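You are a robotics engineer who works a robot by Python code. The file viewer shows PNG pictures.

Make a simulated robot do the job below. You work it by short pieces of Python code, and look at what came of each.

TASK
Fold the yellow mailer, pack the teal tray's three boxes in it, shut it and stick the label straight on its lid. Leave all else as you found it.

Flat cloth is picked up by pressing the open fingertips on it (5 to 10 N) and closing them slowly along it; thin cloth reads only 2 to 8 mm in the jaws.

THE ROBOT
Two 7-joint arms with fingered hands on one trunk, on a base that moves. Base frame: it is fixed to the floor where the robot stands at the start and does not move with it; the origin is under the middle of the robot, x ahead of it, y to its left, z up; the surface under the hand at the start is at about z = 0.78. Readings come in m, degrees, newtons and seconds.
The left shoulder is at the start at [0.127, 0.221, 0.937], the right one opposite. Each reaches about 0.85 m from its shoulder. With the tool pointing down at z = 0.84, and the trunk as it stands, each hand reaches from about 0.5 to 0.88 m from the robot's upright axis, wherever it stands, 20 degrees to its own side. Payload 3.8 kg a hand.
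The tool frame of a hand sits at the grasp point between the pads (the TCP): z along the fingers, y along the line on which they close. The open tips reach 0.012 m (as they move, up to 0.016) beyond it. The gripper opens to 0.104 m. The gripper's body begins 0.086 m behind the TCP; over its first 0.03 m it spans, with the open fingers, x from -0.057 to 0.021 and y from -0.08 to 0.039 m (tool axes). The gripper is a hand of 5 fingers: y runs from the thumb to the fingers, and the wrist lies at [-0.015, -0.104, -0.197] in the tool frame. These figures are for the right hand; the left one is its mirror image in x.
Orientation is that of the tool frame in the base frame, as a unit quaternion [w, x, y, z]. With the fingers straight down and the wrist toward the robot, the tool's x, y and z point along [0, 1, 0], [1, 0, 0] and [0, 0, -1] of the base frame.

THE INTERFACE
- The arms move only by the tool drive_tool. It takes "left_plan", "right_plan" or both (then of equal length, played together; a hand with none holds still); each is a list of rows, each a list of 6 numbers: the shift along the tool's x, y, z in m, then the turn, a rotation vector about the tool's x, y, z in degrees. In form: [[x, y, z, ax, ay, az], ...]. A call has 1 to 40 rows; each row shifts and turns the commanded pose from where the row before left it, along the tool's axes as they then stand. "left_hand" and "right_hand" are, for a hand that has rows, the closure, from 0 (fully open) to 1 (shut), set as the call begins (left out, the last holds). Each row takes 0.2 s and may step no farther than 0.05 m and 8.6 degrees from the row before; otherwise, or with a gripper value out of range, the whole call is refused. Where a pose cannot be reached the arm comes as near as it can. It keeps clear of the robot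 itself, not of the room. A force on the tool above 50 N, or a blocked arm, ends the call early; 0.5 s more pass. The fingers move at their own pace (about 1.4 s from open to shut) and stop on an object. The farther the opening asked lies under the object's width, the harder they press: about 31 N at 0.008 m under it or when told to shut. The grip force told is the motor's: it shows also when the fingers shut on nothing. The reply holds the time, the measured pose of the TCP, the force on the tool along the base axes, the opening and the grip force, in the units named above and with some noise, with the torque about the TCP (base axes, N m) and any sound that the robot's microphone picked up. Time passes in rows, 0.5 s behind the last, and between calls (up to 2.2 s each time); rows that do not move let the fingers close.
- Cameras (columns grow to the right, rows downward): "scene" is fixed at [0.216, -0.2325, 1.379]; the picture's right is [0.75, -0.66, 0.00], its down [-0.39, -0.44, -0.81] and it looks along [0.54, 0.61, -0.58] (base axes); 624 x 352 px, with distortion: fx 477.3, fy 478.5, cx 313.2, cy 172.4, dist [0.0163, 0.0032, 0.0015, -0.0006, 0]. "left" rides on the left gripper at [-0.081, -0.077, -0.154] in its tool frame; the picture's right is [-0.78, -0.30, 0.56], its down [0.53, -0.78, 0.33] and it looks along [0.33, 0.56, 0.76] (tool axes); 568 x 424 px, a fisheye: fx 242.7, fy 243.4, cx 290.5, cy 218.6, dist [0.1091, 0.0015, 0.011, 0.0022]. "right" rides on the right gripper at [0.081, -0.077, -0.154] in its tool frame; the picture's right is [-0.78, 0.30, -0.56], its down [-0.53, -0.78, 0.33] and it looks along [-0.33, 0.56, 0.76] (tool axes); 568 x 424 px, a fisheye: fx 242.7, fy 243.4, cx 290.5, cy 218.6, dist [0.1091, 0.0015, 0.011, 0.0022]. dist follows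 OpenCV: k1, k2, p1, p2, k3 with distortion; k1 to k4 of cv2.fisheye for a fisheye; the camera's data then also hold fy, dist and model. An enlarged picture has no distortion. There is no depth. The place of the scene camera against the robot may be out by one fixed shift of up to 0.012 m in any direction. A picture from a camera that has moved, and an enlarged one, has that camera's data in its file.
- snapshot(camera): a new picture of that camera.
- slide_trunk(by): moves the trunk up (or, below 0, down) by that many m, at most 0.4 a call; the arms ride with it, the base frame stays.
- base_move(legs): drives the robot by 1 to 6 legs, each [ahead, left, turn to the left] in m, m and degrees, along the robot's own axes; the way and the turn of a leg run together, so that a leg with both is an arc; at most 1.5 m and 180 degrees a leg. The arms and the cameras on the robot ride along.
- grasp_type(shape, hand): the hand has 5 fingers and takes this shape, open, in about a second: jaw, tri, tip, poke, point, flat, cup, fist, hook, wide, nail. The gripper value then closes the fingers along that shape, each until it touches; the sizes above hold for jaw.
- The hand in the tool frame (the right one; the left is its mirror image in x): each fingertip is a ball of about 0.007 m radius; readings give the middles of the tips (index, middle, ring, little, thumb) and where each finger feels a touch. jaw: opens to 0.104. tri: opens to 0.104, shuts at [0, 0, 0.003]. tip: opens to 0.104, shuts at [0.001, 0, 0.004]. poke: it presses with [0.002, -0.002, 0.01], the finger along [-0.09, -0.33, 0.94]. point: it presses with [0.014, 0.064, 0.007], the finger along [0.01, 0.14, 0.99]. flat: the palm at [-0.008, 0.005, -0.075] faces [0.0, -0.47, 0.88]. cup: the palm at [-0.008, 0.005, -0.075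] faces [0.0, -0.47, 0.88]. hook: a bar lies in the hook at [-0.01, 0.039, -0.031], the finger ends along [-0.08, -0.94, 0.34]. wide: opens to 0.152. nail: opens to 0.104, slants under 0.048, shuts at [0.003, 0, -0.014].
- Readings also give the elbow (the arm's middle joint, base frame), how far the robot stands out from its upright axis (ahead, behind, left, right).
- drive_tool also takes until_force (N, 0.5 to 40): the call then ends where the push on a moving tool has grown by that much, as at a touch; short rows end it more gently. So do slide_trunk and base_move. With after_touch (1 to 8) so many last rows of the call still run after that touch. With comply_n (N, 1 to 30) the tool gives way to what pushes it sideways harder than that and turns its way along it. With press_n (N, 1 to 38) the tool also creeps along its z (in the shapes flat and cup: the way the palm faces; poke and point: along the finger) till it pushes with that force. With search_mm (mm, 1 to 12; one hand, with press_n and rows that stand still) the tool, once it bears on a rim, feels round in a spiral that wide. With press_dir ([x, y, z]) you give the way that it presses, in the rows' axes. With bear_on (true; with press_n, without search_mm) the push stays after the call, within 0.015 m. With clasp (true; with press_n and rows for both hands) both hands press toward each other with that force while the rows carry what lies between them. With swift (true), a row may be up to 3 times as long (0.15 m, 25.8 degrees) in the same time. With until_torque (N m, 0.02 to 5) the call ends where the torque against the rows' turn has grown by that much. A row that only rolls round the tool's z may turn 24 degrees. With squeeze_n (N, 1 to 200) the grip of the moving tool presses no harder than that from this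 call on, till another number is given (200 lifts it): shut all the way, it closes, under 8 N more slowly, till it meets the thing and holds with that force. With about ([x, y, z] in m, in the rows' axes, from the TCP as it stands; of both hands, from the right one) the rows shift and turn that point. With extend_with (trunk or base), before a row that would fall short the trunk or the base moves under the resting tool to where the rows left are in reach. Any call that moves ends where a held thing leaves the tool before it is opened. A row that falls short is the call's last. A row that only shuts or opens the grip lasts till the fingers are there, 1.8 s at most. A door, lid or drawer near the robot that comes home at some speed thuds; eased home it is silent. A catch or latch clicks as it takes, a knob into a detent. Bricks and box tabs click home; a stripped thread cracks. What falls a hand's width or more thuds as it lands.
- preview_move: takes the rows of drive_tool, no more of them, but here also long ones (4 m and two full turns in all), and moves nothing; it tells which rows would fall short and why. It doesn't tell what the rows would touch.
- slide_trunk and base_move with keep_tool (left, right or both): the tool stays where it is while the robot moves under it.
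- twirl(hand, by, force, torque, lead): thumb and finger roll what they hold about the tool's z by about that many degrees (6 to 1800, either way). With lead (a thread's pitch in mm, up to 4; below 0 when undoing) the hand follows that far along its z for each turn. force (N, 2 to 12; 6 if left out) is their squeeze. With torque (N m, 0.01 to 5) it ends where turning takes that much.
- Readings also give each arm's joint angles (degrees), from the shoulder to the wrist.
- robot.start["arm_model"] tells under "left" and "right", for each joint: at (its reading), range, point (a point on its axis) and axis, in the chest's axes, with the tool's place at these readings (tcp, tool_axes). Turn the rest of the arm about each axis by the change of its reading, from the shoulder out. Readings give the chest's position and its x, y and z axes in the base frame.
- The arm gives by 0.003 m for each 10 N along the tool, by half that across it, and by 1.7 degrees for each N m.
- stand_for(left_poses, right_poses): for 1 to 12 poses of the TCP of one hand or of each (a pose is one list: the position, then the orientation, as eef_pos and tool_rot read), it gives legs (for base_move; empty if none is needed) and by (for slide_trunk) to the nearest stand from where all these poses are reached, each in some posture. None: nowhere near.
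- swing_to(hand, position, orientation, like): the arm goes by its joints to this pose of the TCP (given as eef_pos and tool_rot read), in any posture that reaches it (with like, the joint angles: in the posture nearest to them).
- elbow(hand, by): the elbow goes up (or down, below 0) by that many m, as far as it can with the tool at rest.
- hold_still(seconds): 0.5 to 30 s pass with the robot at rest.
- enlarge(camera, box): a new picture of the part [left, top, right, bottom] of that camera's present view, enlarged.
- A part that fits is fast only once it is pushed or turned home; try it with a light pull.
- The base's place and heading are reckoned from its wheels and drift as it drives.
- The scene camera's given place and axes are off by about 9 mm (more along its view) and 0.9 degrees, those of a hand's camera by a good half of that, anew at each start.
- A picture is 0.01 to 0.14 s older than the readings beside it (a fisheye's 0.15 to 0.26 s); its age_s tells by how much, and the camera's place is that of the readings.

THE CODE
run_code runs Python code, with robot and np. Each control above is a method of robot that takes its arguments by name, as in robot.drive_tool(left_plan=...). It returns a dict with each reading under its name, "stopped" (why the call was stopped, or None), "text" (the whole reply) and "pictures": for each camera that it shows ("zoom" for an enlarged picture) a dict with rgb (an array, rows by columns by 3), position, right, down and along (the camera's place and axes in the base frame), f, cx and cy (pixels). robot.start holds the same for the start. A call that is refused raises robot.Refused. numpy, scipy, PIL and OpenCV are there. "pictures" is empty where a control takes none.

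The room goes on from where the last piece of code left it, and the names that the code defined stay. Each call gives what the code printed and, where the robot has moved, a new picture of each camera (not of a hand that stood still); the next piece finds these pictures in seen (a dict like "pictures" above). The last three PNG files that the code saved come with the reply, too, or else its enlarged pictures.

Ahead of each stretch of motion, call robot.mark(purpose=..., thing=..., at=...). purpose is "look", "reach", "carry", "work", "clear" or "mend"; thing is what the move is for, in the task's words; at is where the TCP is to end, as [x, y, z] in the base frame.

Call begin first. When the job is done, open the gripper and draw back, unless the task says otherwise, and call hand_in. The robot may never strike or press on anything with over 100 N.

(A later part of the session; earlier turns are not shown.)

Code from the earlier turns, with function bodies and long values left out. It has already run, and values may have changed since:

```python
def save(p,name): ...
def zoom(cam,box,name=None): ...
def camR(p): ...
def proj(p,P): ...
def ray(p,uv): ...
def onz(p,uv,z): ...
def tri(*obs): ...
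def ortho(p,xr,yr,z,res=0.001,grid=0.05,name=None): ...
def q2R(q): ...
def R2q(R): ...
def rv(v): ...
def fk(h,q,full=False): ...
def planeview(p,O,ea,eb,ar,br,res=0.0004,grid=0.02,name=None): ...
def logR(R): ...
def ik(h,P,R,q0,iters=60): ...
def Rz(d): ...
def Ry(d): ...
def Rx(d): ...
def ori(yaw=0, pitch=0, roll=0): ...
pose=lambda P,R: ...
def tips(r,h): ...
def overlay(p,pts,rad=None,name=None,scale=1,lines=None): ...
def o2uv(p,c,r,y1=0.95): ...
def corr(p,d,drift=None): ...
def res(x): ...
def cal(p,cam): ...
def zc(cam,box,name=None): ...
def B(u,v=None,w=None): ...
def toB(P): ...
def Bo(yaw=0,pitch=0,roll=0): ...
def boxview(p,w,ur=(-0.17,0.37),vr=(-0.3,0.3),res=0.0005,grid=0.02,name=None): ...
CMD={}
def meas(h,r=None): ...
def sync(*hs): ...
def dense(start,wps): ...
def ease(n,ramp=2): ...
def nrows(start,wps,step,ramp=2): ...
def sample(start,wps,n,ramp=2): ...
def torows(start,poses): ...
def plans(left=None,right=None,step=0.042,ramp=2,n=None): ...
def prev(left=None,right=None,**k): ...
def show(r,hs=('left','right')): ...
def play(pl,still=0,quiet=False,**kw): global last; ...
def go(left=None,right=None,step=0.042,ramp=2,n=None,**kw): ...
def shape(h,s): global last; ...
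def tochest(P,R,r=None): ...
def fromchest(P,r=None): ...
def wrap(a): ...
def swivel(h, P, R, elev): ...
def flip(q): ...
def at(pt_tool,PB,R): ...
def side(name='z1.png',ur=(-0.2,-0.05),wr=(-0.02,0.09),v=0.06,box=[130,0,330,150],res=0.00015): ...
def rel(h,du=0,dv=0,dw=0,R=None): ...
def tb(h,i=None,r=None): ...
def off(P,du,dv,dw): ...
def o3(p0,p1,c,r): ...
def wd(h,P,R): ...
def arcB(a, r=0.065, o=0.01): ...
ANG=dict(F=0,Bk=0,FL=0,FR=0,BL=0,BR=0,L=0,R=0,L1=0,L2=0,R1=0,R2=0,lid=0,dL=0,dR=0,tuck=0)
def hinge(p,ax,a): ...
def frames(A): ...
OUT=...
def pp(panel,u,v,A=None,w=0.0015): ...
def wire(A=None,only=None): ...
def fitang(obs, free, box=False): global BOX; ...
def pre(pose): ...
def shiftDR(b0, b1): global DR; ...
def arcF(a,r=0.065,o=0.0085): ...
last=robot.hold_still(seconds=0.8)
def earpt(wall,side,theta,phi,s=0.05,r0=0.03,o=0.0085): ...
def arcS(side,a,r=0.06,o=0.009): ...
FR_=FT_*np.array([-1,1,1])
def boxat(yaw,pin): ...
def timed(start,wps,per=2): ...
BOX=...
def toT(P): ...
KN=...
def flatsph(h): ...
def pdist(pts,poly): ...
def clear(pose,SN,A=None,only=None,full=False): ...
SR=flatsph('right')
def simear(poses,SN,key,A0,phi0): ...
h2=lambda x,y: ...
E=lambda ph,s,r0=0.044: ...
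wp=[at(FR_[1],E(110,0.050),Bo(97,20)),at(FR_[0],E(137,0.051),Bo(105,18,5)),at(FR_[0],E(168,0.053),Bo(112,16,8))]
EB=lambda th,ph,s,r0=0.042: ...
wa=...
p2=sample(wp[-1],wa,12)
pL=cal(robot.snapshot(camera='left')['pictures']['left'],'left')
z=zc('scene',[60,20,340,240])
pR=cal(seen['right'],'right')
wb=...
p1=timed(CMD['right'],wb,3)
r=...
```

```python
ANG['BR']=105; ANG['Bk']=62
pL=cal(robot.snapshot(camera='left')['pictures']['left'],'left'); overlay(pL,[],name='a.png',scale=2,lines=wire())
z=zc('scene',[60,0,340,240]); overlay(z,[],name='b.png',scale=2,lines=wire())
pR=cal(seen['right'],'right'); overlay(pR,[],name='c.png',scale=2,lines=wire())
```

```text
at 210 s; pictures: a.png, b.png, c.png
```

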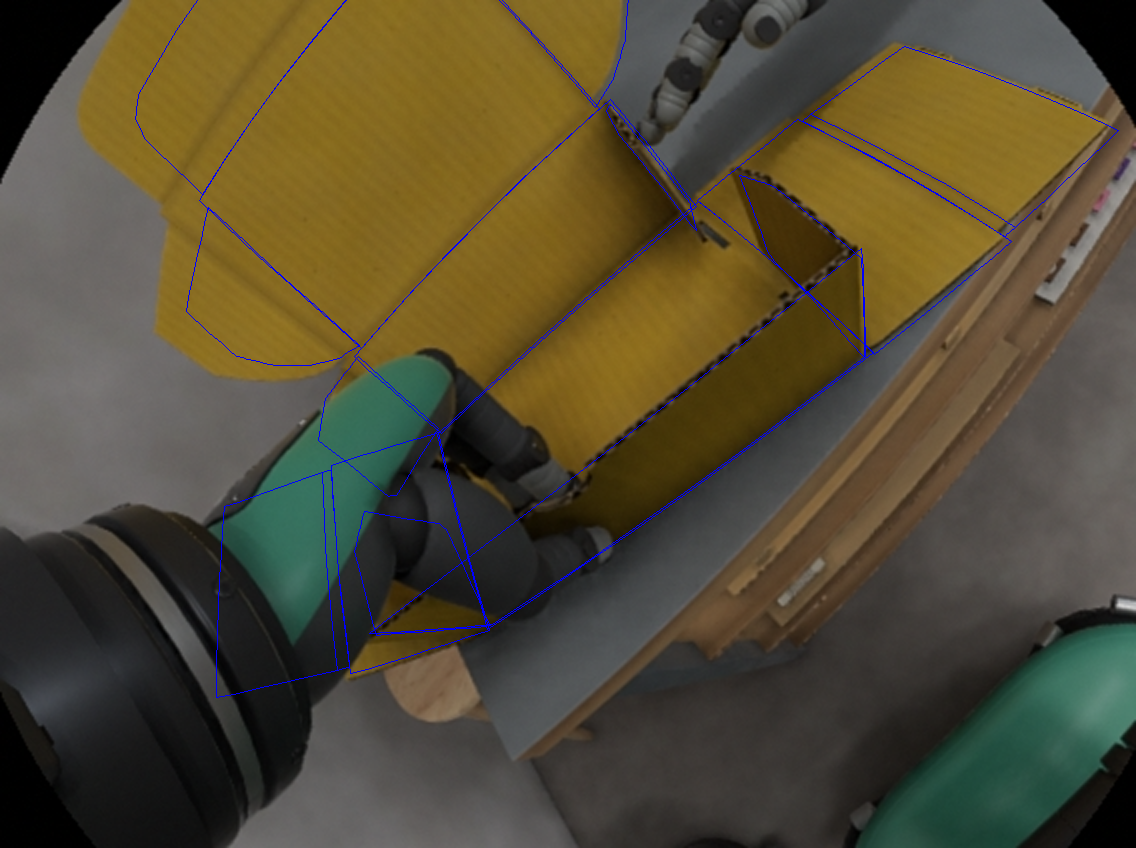

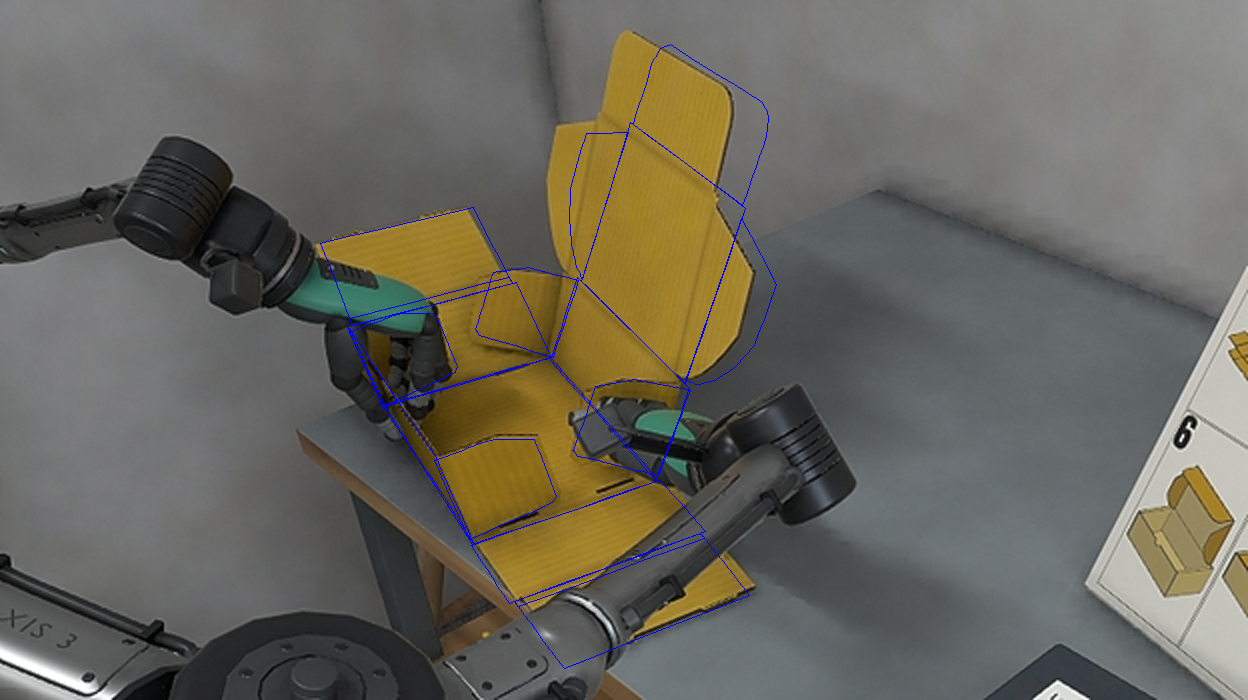

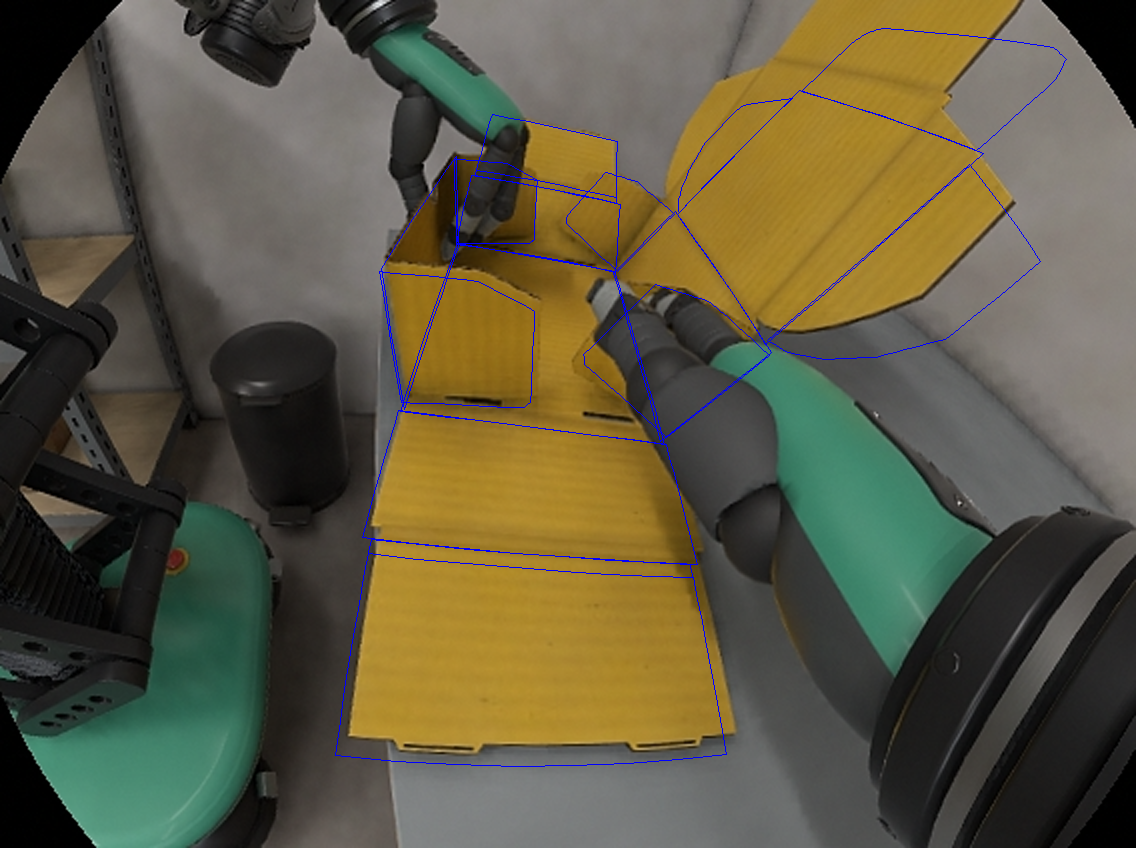

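```python
wb2=[at(FR_[2],EB(54,132,0.049,0.040),Bo(68,12,28)),at(FR_[2],EB(44,152,0.051,0.036),Bo(58,6,26)),at(FR_[2],EB(37,169,0.052,0.034),Bo(50,0,24))]
A=dict(ANG)
for th in (35,42,50,62):
    A['Bk']=th; print(th); simear(timed(CMD['right'],wb2,2),SR,'BR',A,100)
p1=timed(CMD['right'],wb2,3)
r=robot.preview_move(right_plan=torows(CMD['right'],p1)); print(r['text'])
```

```text
35
[-0.003 -0.171  0.032] wd 0.465 phi 119 (0.1, 'M0', [94, -177, -8]) other ('FR', 30.0, 'T0')
[-0.018 -0.148  0.036] wd 0.44 phi 125 (-0.4, 'R0', [96, -168, -7]) other ('FR', 23.8, 'I5')
[-0.015 -0.136  0.035] wd 0.432 phi 136 (-0.5, 'R0', [99, -165, -7]) other ('FR', 25.8, 'I7')
[-0.012 -0.124  0.034] wd 0.425 phi 148 (0.4, 'R0', [102, -164, -8]) other ('Bk', 22.4, 'L0')
[-0.008 -0.116  0.031] wd 0.423 phi 158 (-0.1, 'R0', [104, -163, -7]) other ('Bk', 15.7, 'L0')
[-0.005 -0.108  0.029] wd 0.423 phi 168 (-0.3, 'R0', [105, -162, -7]) other ('Bk', 9.1, 'L0')
42
[-0.003 -0.171  0.032] wd 0.465 phi 120 (-0.3, 'M0', [101, -174, -7]) other ('Bk', 27.3, 'L0')
[-0.018 -0.148  0.036] wd 0.44 phi 127 (-0.4, 'R0', [102, -165, -7]) other ('FR', 23.8, 'I5')
[-0.015 -0.136  0.035] wd 0.432 phi 139 (-0.4, 'R0', [104, -162, -7]) other ('Bk', 23.4, 'L0')
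[-0.012 -0.124  0.034] wd 0.425 phi 151 (-0.3, 'R0', [106, -162, -7]) other ('Bk', 17.5, 'L0')
[-0.008 -0.116  0.031] wd 0.423 phi 162 (-0.4, 'R0', [107, -161, -7]) other ('Bk', 10.7, 'L0')
[-0.005 -0.108  0.029] wd 0.423 phi 173 (0.1, 'R0', [107, -161, -8]) other ('Bk', 4.1, 'L0')
50
[-0.003 -0.171  0.032] wd 0.465 phi 123 (0.5, 'M0', [109, -170, -8]) other ('Bk', 22.0, 'L0')
[-0.018 -0.148  0.036] wd 0.44 phi 130 (-0.5, 'R0', [108, -161, -7]) other ('FR', 23.8, 'I5')
[-0.015 -0.136  0.035] wd 0.432 phi 144 (0.1, 'R0', [110, -159, -8]) other ('Bk', 17.5, 'L0')
[-0.012 -0.124  0.034] wd 0.425 phi 157 (0.3, 'R0', [111, -159, -8]) other ('Bk', 11.4, 'L0')
[-0.008 -0.116  0.031] wd 0.423 phi 168 (-0.1, 'R0', [110, -158, -7]) other ('Bk', 4.6, 'L0')
[-0.005 -0.108  0.029] wd 0.423 phi 178 (-2.5, 'L0', [115, -128, -5]) other ('Bk', -1.9, 'L0')
62
[-0.003 -0.171  0.032] wd 0.465 phi 128 (0.1, 'M0', [120, -162, -8]) other ('Bk', 15.2, 'L0')
[-0.018 -0.148  0.036] wd 0.44 phi 138 (0.1, 'R0', [117, -154, -8]) other ('Bk', 14.4, 'L0')
[-0.015 -0.136  0.035] wd 0.432 phi 153 (-0.1, 'R0', [116, -153, -7]) other ('Bk', 7.7, 'L0')
[-0.012 -0.124  0.034] wd 0.425 phi 170 (-0.4, 'L0', [120, -122, -7]) other ('Bk', 1.6, 'L0')
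[-0.008 -0.116  0.031] wd 0.423 phi 178 (-5.4, 'L0', [118, -124, -2]) other ('Bk', -4.9, 'L0')
[-0.005 -0.108  0.029] wd 0.423 phi 178 (-7.5, 'R0', [110, -159, 1]) other ('Bk', -6.9, 'L0')
every row is in reach
right fingertips at the last pose, as now bent (base frame): [[0.633, 0.638, 0.835], [0.654, 0.63, 0.821], [0.658, 0.609, 0.813], [0.662, 0.575, 0.818], [0.593, 0.623, 0.867]]
at 210 s; pictures: scene
```

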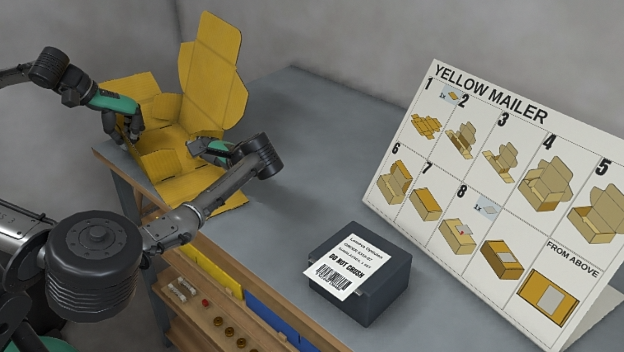

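```python
robot.mark(purpose='work',thing='yellow mailer: fold the back right ear in',at=[float(x) for x in wb2[-1][0]])
r=play({'right':p1},still=1); show(r,('left',)); print(tb('right'))
z=zc('scene',[60,0,340,240]); ANG['Bk']=42; ANG['BR']=170; overlay(z,[],name='b.png',scale=2,lines=wire())
pL=cal(robot.snapshot(camera='left')['pictures']['left'],'left'); overlay(pL,[],name='a.png',scale=2,lines=wire())
```

```text
t 212.6 stopped: None
  > left_touch: [[-0.0048, -0.0038, 0.0024], [0.0098, -0.006, 0.0015], [0.0259, -0.0077, 0.0002], -, [-0.0044, -0.0076, 0.0008]]
  > right_touch: [-, -, [-0.0373, 0.1082, -0.03], -, -]
  > right joints allow a turn about the tool's z of: [180.0, -150.0]
  right B [-0.0068 -0.1076  0.0299] F(B) [-0.7  0.1  1.2] w 0.0959 g 0.1 q [68.5, 61.4, -66.6, 105.1, 94.8, -49.0, 4.2] err [-2.   0.9  1.1] 0.5
t 212.6 stopped: None
  > left_touch: [[-0.0048, -0.0038, 0.0024], [0.0098, -0.006, 0.0015], [0.0259, -0.0077, 0.0002], -, [-0.0044, -0.0076, 0.0008]]
  > right_touch: [-, -, [-0.0373, 0.1082, -0.03], -, -]
  > right joints allow a turn about the tool's z of: [180.0, -150.0]
  left B [-0.0688  0.025   0.034 ] F(B) [-1.1 -2.1 16.6] w 0.0 g 27.9 q [60.7, 32.7, -62.5, 120.2, 30.6, -85.0, 51.7] err [ 1.3 -2.5 -1. ] 0.5
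[[ 0.0538 -0.0325  0.058 ]
 [ 0.0741 -0.0369  0.0446]
 [ 0.0905 -0.0569  0.0461]
 [ 0.0915 -0.0914  0.0409]
 [ 0.0159 -0.0531  0.0894]]
at 213 s; pictures: scene, right, b.png, a.png
```

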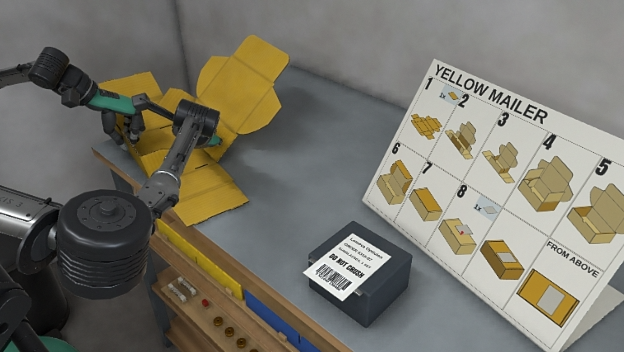

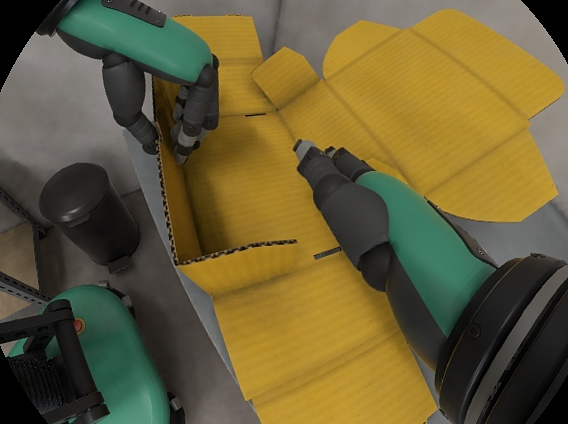

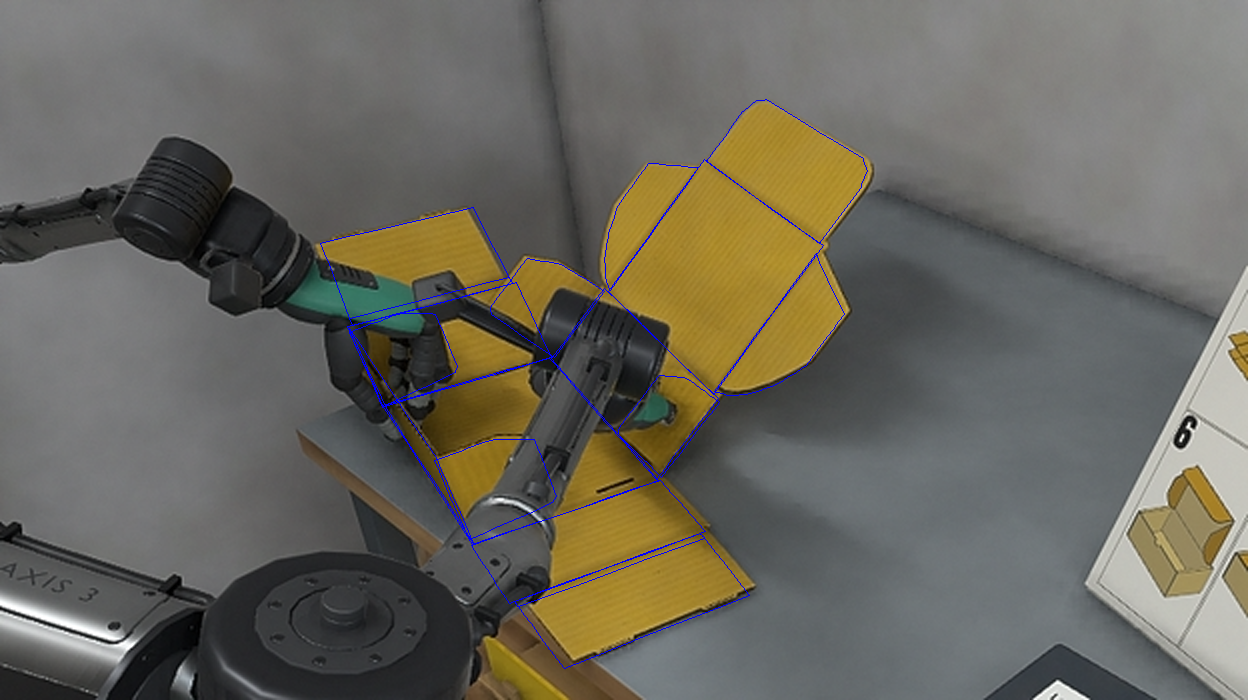

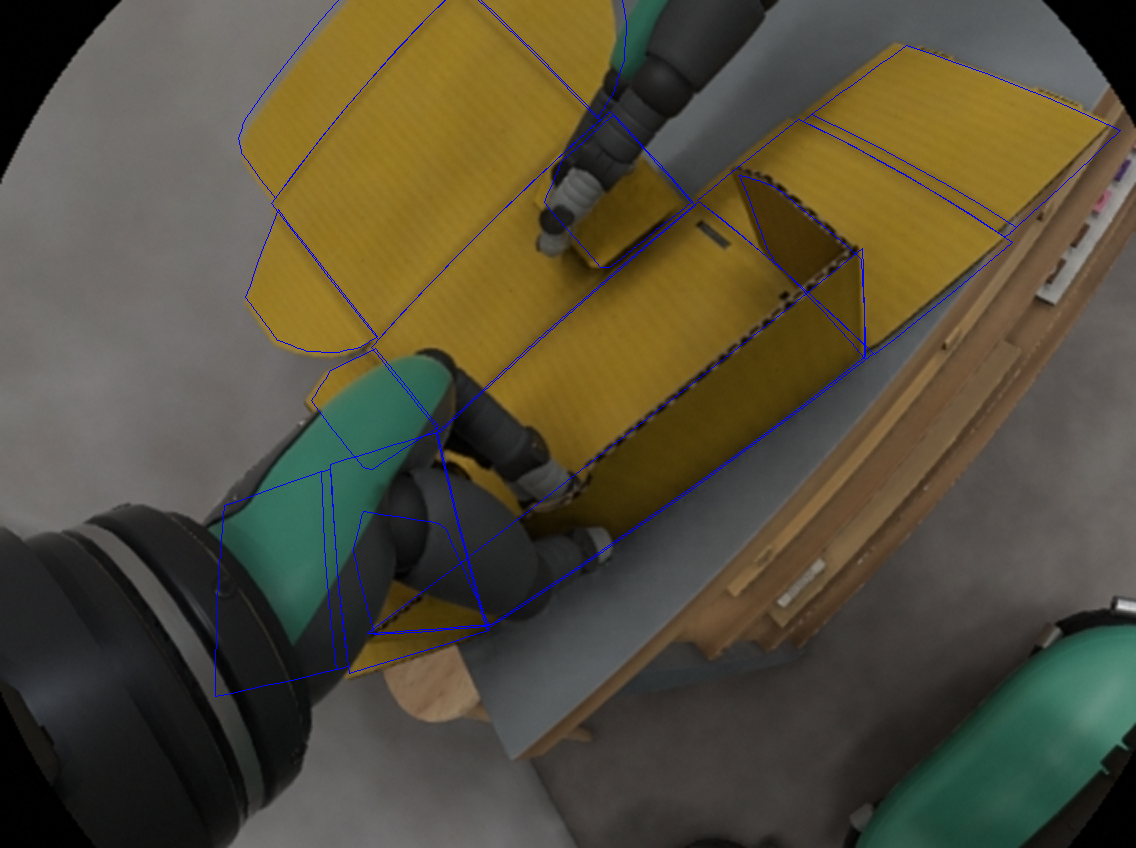

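```python
BOX=dict(c=BOX['c']+Rz(BOX['yaw'])@np.array([0.001,0,0]),yaw=BOX['yaw']+0.6)
aa=np.array([0,0.88,0.47]); aa/=np.linalg.norm(aa); nn=np.array([0,-aa[2],aa[1]])
def holdpose(th,gap,a=0.02,s=0.031):
    q=np.array([-0.052,0,0])+a*aa-0.058*nn
    return at(q,earpt('B',-1,th,90,s,0.0735+gap,0),Bo(90,28,90-th))
A=dict(ANG); A['Bk']=50; A['BR']=87
wl=[at(FR_[2],(0.080,-0.060,0.075),Bo(56,6,26)),at(FR_[2],(0.085,-0.062,0.112),Bo(72,18,32)),holdpose(52,0.014)]
p1=sample(CMD['right'],wl,nrows(CMD['right'],wl,0.035))
for p in p1: print(np.round(toB(p[0]),3),wd('right',*p),clear(p,SR,A,only=['BR']),clear(p,SR,A,only=[k for k in OUT if k!='BR']))
p2=timed(wl[-1],[holdpose(52,0.0),holdpose(65,-0.001),holdpose(78,-0.001),holdpose(90,0.001)],3)
for p,th in zip(p2,[52,52,52,56.3,60.7,65,69.3,73.7,78,82,86,90]):
    A['Bk']=th; print(np.round(toB(p[0]),3),wd('right',*p),clear(p,SR,A,only=['BR']),clear(p,SR,A,only=[k for k in OUT if k!='BR']))
r=robot.preview_move(right_plan=torows(CMD['right'],p1+p2)); print(r['text'])
```

```text
[-0.008 -0.109  0.038] 0.424 ('BR', -9.1, 'R7', [117, -171, 2]) ('Bk', 7.6, 'L0', [121, -92, 18])
[-0.009 -0.111  0.055] 0.422 ('BR', -7.4, 'L3', [135, -154, 4]) ('Bk', 21.4, 'L0', [135, -91, 32])
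[-0.007 -0.115  0.069] 0.432 ('BR', -0.3, 'L3', [147, -163, 4]) ('Bk', 31.7, 'L0', [147, -90, 42])
[-0.002 -0.12   0.08 ] 0.448 ('BR', 11.4, 'L2', [159, -162, 9]) ('lid', 36.3, 'L0', [161, -91, 47])
[ 0.005 -0.124  0.086] 0.468 ('BR', 18.2, 'L2', [168, -162, 9]) ('lid', 36.9, 'L0', [169, -91, 47])
[ 0.011 -0.127  0.085] 0.492 ('BR', 18.4, 'L3', [169, -159, 4]) ('lid', 33.7, 'L0', [171, -88, 44])
[ 0.017 -0.129  0.083] 0.518 ('BR', 17.7, 'L4', [170, -154, -1]) ('lid', 29.0, 'L0', [171, -84, 39])
[ 0.022 -0.13   0.079] 0.536 ('BR', 16.1, 'L4', [169, -148, 1]) ('lid', 24.5, 'L0', [170, -81, 35])
[ 0.024 -0.13   0.076] 0.545 ('BR', 14.6, 'L4', [168, -144, 2]) ('lid', 21.8, 'L0', [169, -80, 32])
[ 0.021 -0.13   0.072] 0.543 ('BR', 10.8, 'L4', [164, -141, 2]) ('lid', 18.5, 'L0', [165, -80, 29])
[ 0.019 -0.13   0.069] 0.542 ('BR', 6.2, 'L4', [159, -141, 2]) ('lid', 18.6, 'L0', [160, -80, 29])
[ 0.016 -0.13   0.065] 0.54 ('BR', 1.5, 'L4', [155, -141, 2]) ('lid', 18.7, 'L0', [156, -80, 29])
[ 0.011 -0.13   0.06 ] 0.529 ('BR', 1.1, 'L4', [154, -140, 2]) ('lid', 18.3, 'L0', [155, -80, 29])
[ 0.007 -0.13   0.055] 0.517 ('BR', 0.7, 'L4', [154, -140, 2]) ('lid', 18.2, 'L0', [155, -80, 29])
[ 0.002 -0.13   0.05 ] 0.505 ('BR', 0.5, 'L4', [154, -141, 2]) ('lid', 18.8, 'L0', [155, -80, 29])
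[-0.001 -0.13   0.044] 0.495 ('BR', 0.4, 'L4', [154, -140, 2]) ('lid', 18.3, 'L0', [154, -80, 29])
[-0.004 -0.13   0.039] 0.484 ('BR', 0.4, 'L4', [154, -140, 2]) ('lid', 18.3, 'L0', [155, -80, 29])
[-0.007 -0.13   0.033] 0.473 ('BR', 0.5, 'L4', [154, -141, 2]) ('lid', 18.8, 'L0', [155, -80, 29])
[-0.008 -0.13   0.028] 0.465 ('BR', 1.1, 'L4', [154, -140, 2]) ('FR', 13.9, 'T1', [-166, -159, 1])
[-0.01  -0.13   0.023] 0.456 ('BR', 1.7, 'L4', [155, -140, 2]) ('FR', 6.6, 'T1', [-159, -151, 1])
[-0.011 -0.13   0.018] 0.448 ('BR', 2.5, 'L4', [156, -141, 2]) ('FR', -0.4, 'T1', [-153, -144, 1])
every row is in reach
right fingertips at the last pose, as now bent (base frame): [[0.553, 0.626, 0.864], [0.576, 0.634, 0.864], [0.598, 0.621, 0.873], [0.616, 0.594, 0.864], [0.519, 0.584, 0.865]]
at 213 s; pictures: scene
```

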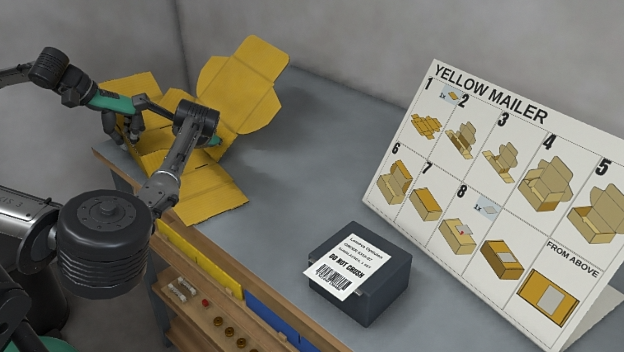

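```python
robot.mark(purpose='reach',thing='yellow mailer: top edge of the back right ear',at=[float(x) for x in wl[-1][0]])
r=play({'right':p1},still=1); show(r,('left',)); print(tb('right'))
z=zc('scene',[60,0,340,240]); ANG['Bk']=50; ANG['BR']=87; overlay(z,[],name='b.png',scale=2,lines=wire())
pL=cal(robot.snapshot(camera='left')['pictures']['left'],'left'); overlay(pL,[],name='a.png',scale=2,lines=wire())
pR=cal(robot.snapshot(camera='right')['pictures']['right'],'right'); overlay(pR,[],name='c.png',scale=2,lines=wire())
```

```text
t 215.0 stopped: None
  > left_touch: [[-0.0056, -0.0037, 0.0029], [0.0111, -0.0059, 0.0014], [0.0267, -0.0086, -0.0001], -, [-0.0039, -0.008, 0.0007]]
  > right joints allow a turn about the tool's z of: [180.0, -40.0]
  right B [ 0.024  -0.1288  0.0744] F(B) [-0.8 -0.3 -0.1] w 0.0959 g 0.1 q [65.2, 47.0, -54.0, 68.7, 135.5, -78.3, -47.5] err [-0.3  1.3 -1.5] 0.6
t 215.0 stopped: None
  > left_touch: [[-0.0056, -0.0037, 0.0029], [0.0111, -0.0059, 0.0014], [0.0267, -0.0086, -0.0001], -, [-0.0039, -0.008, 0.0007]]
  > right joints allow a turn about the tool's z of: [180.0, -40.0]
  left B [-0.0679  0.0272  0.0329] F(B) [-0.8 -1.8 16.5] w 0.0 g 28.0 q [60.6, 32.7, -62.5, 120.1, 30.6, -85.0, 51.7] err [ 2.9 -1.  -2.1] 0.5
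[[ 0.0553 -0.0551  0.1351]
 [ 0.0729 -0.0443  0.1216]
 [ 0.0905 -0.0528  0.1064]
 [ 0.1088 -0.079   0.0933]
 [ 0.0345 -0.101   0.1528]]
at 215 s; pictures: scene, right, b.png, a.png, c.png
```

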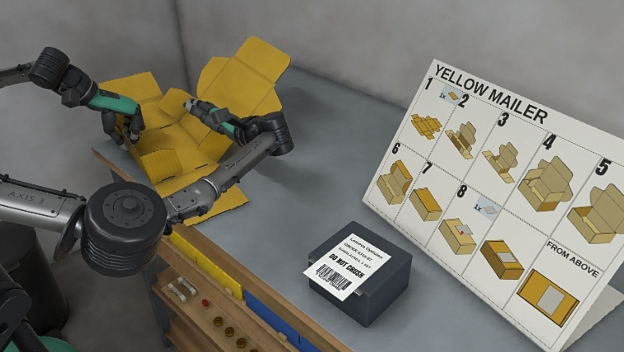

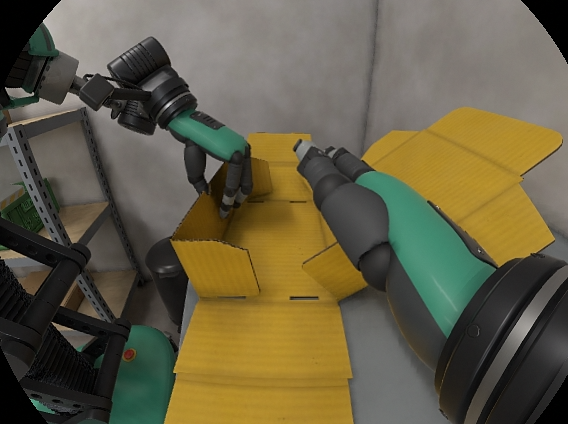

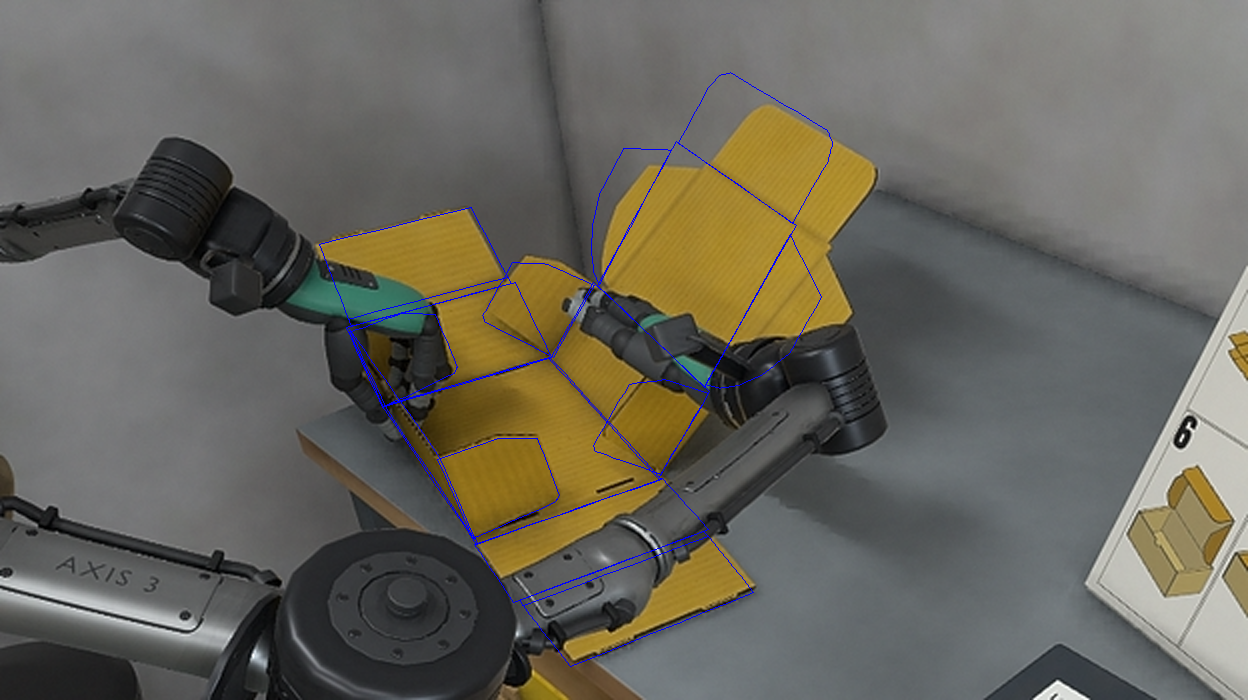

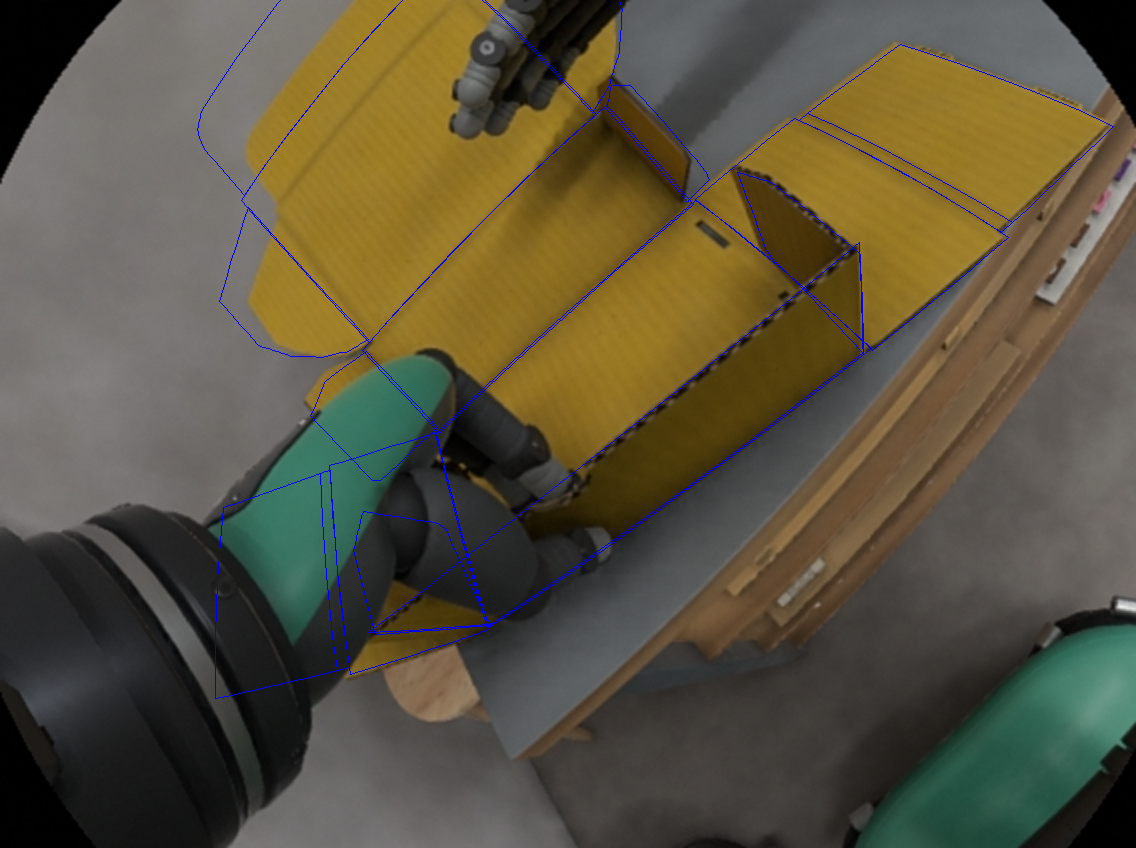

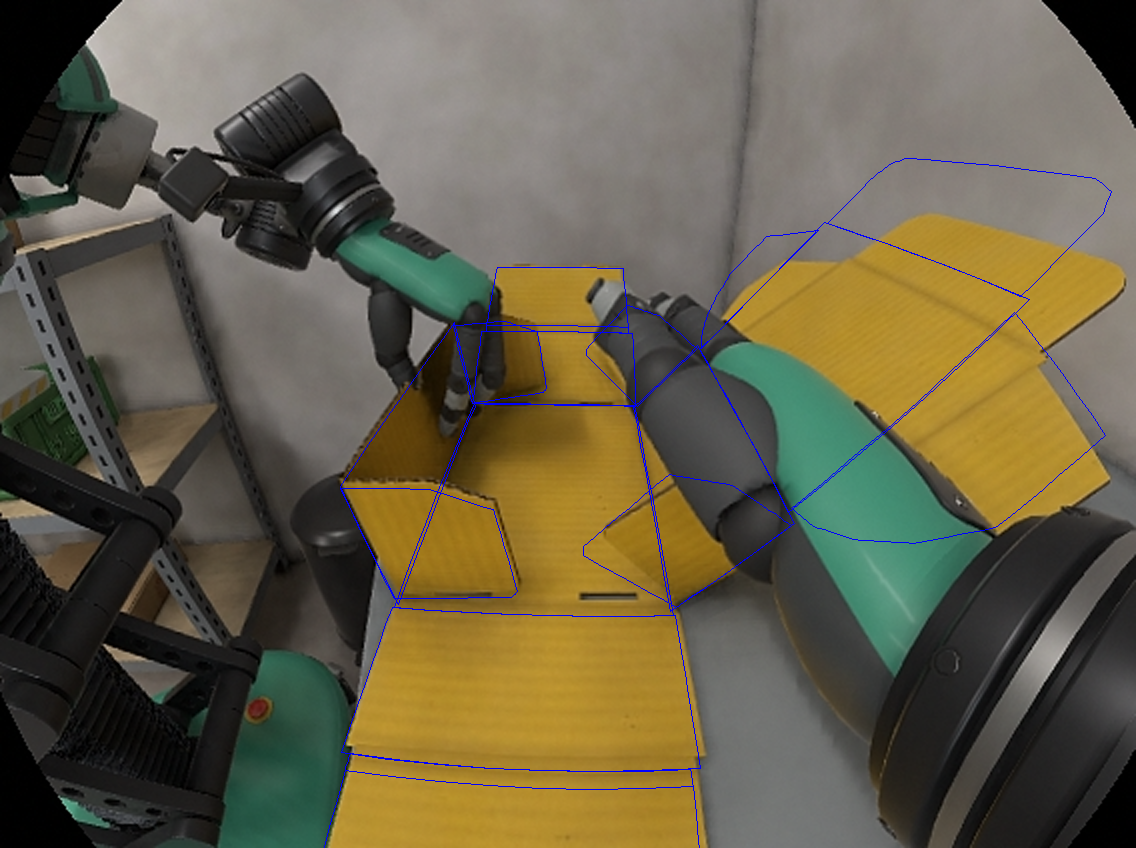

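```python
ANG['Bk']=41; ANG['BR']=90; A=dict(ANG)
p2a=timed(CMD['right'],[holdpose(44,0.006)],2)+[holdpose(42,0.001)]
for p in p2a: print(np.round(toB(p[0]),3),wd('right',*p),clear(p,SR,A,only=['BR']),clear(p,SR,A,only=[k for k in OUT if k!='BR']))
ths=[45,50,56,62,68,74,80,85,88]
p2b=[holdpose(t,-0.002 if t<80 else -0.001) for t in ths]
r=robot.preview_move(right_plan=torows(CMD['right'],p2a+p2b)); print(r['text'])
```

```text
[ 0.027 -0.13   0.076] 0.555 ('BR', 7.8, 'L4', [160, -152, 0]) ('lid', 29.8, 'L0', [162, -80, 40])
[ 0.029 -0.13   0.076] 0.565 ('BR', 6.1, 'L4', [159, -145, 0]) ('lid', 23.3, 'L0', [160, -80, 34])
[ 0.028 -0.13   0.074] 0.568 ('BR', 2.1, 'L4', [155, -142, 0]) ('lid', 20.2, 'L0', [156, -80, 31])
every row is in reach
right fingertips at the last pose, as now bent (base frame): [[0.556, 0.625, 0.866], [0.579, 0.634, 0.865], [0.601, 0.622, 0.864], [0.619, 0.594, 0.863], [0.522, 0.584, 0.868]]
at 215 s; pictures: scene
```

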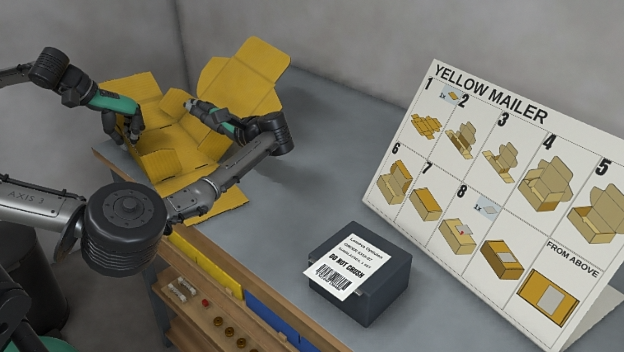

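```python
robot.mark(purpose='work',thing='yellow mailer: draw the back wall upright by its ear',at=[float(x) for x in p2b[-1][0]])
r=play({'right':p2a+p2b[:7]},still=2); show(r,('left',)); print(tb('right'))
z=zc('scene',[60,0,340,240]); ANG['Bk']=80; overlay(z,[],name='b.png',scale=2,lines=wire())
pL=cal(robot.snapshot(camera='left')['pictures']['left'],'left'); overlay(pL,[],name='a.png',scale=2,lines=wire())
pR=cal(robot.snapshot(camera='right')['pictures']['right'],'right'); overlay(pR,[],name='c.png',scale=2,lines=wire())
```

```text
t 217.8 stopped: None
  > left_mean force: [-1.51, 0.62, 16.46]
  > left_touch: [[-0.0074, -0.0038, 0.003], [0.011, -0.0066, 0.0005], [0.0259, -0.0083, -0.0009], -, [-0.0041, -0.0075, 0.0012]]
  > right_mean force: [-0.34, 0.01, 0.24]
  > right joints allow a turn about the tool's z of: [40.0, -130.0]
  right B [-0.0101 -0.1296  0.0289] F(B) [-0.3  0.7 -1.4] w 0.0959 g 0.1 q [51.2, 59.9, -49.7, 93.7, 130.2, -56.7, -67.7] err [-2.4  0.6 -1.3] 0.6
t 217.8 stopped: None
  > left_mean force: [-1.51, 0.62, 16.46]
  > left_touch: [[-0.0074, -0.0038, 0.003], [0.011, -0.0066, 0.0005], [0.0259, -0.0083, -0.0009], -, [-0.0041, -0.0075, 0.0012]]
  > right_mean force: [-0.34, 0.01, 0.24]
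  > right joints allow a turn about the tool's z of: [40.0, -130.0]
  left B [-0.069   0.0275  0.0328] F(B) [-1.2  0.4 16.4] w 0.0006 g 28.3 q [60.8, 32.8, -62.4, 120.3, 30.7, -85.3, 51.7] err [ 1.8 -0.8 -2.2] 0.5
[[-0.0109 -0.0563  0.0976]
 [ 0.011  -0.0455  0.094 ]
 [ 0.0336 -0.054   0.0888]
 [ 0.0559 -0.0801  0.0856]
 [-0.0375 -0.1023  0.1032]]
at 218 s; pictures: scene, right, b.png, a.png, c.png
```

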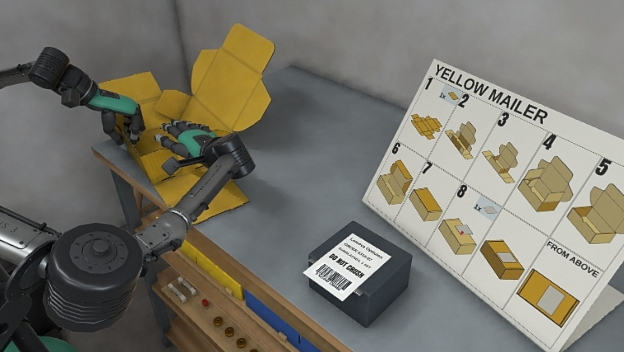

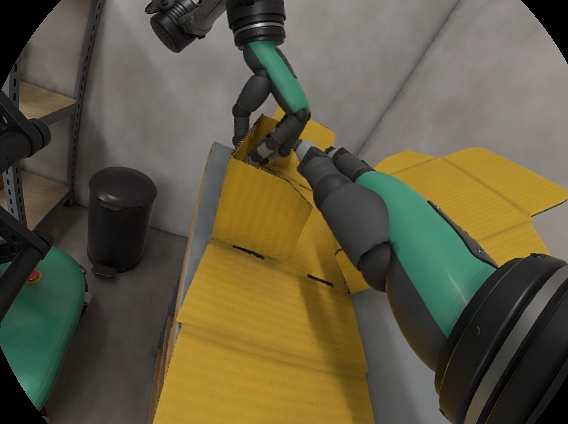

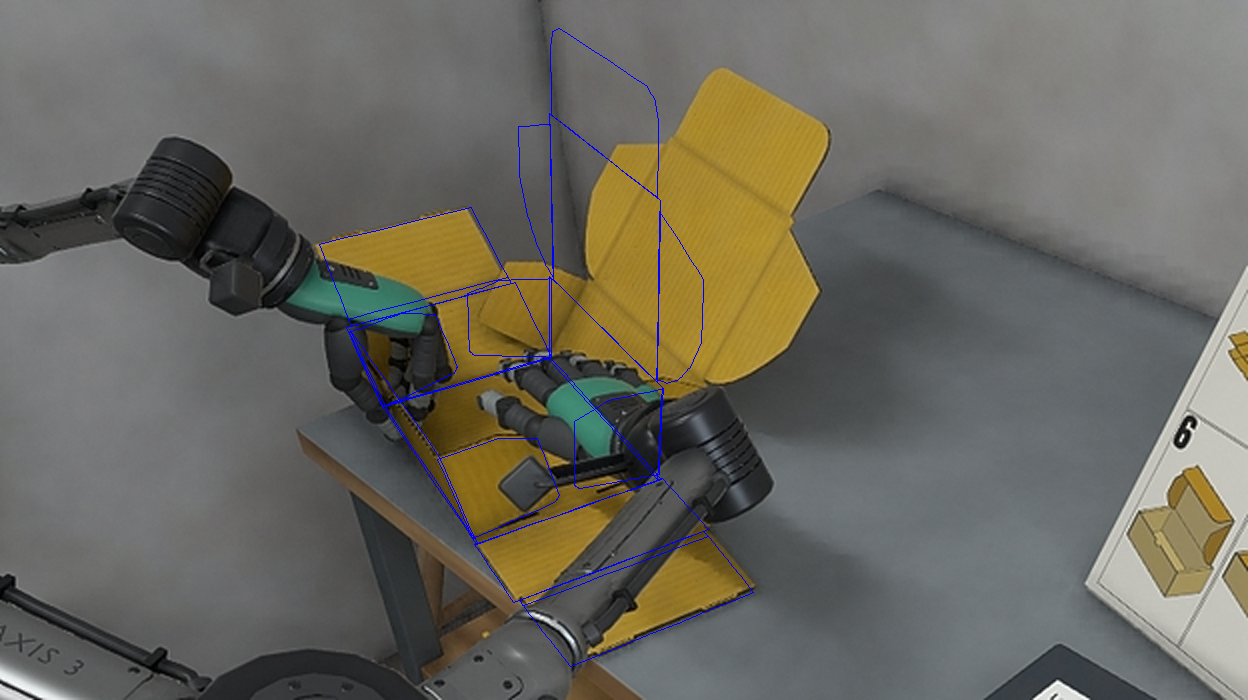

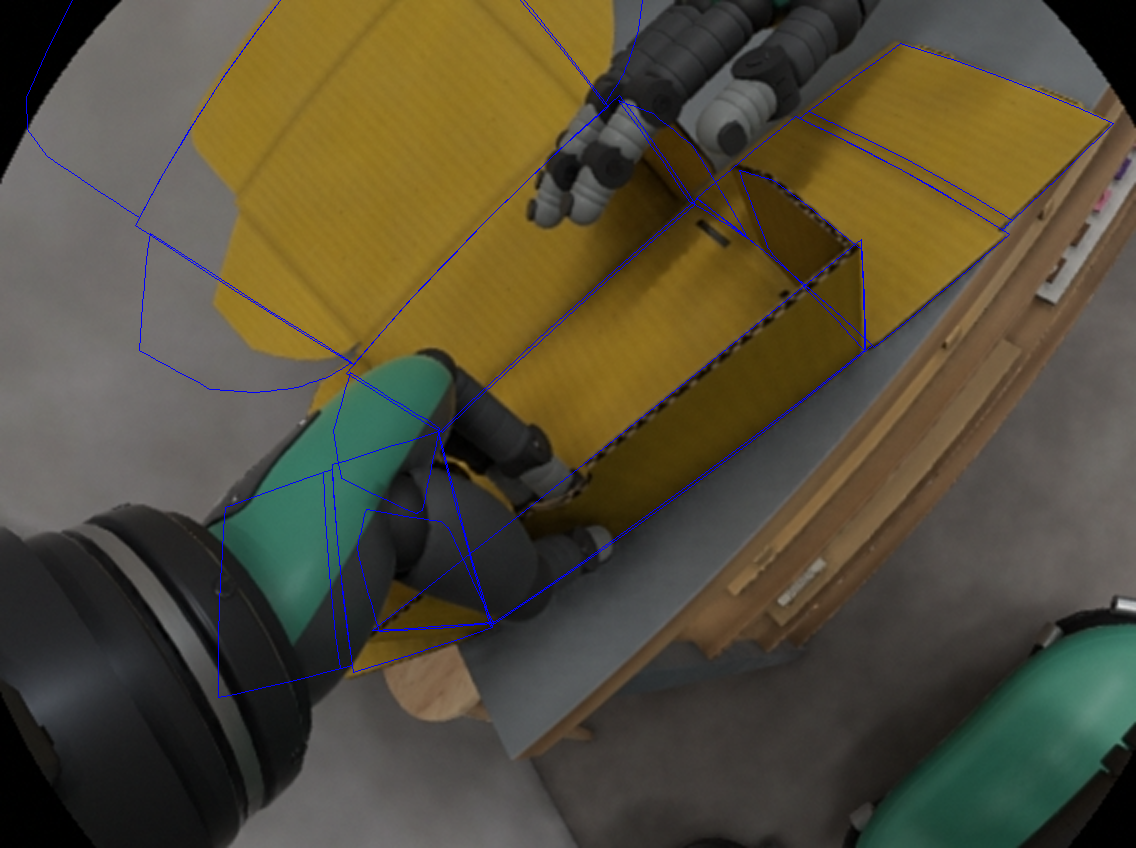

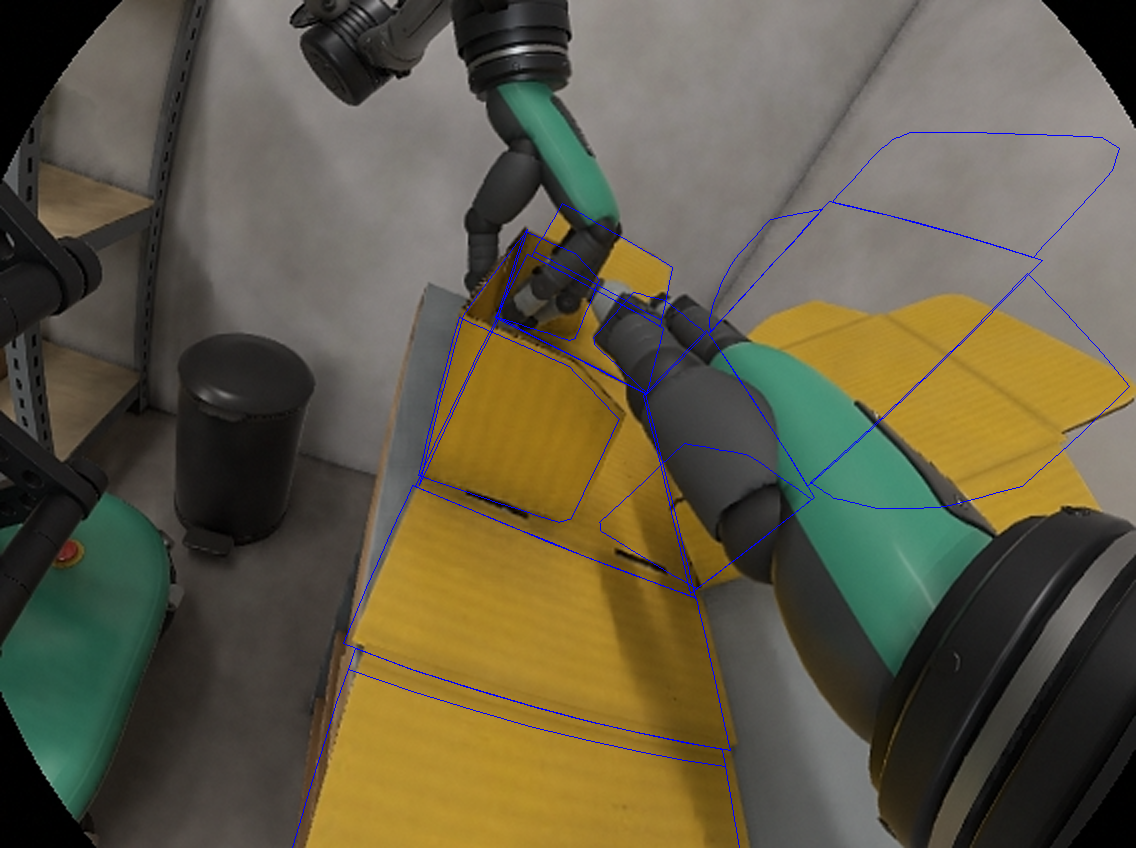

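```python
ANG['Bk']=51
P,R=meas('right'); Tt=np.array(last['right_fingertips'])
ln=[[P+R@KN[i],P+R@Tt[i]] for i in range(5)]
zl=zc('left',[250,0,450,150]); overlay(zl,[P+R@k for k in KN]+[P+R@t for t in Tt],rad=0.008,name='a.png',scale=2,lines=ln+wire(only=['BR','FR']))
z=zc('scene',[130,100,250,190]); overlay(z,[P+R@k for k in KN]+[P+R@t for t in Tt],rad=0.008,name='b.png',scale=2,lines=ln+wire(only=['BR','FR']))
overlay(pR,[P+R@k for k in KN]+[P+R@t for t in Tt],rad=0.008,name='c.png',scale=2,lines=ln+wire(only=['BR','FR']))
```

```text
at 218 s; pictures: a.png, b.png, c.png
```

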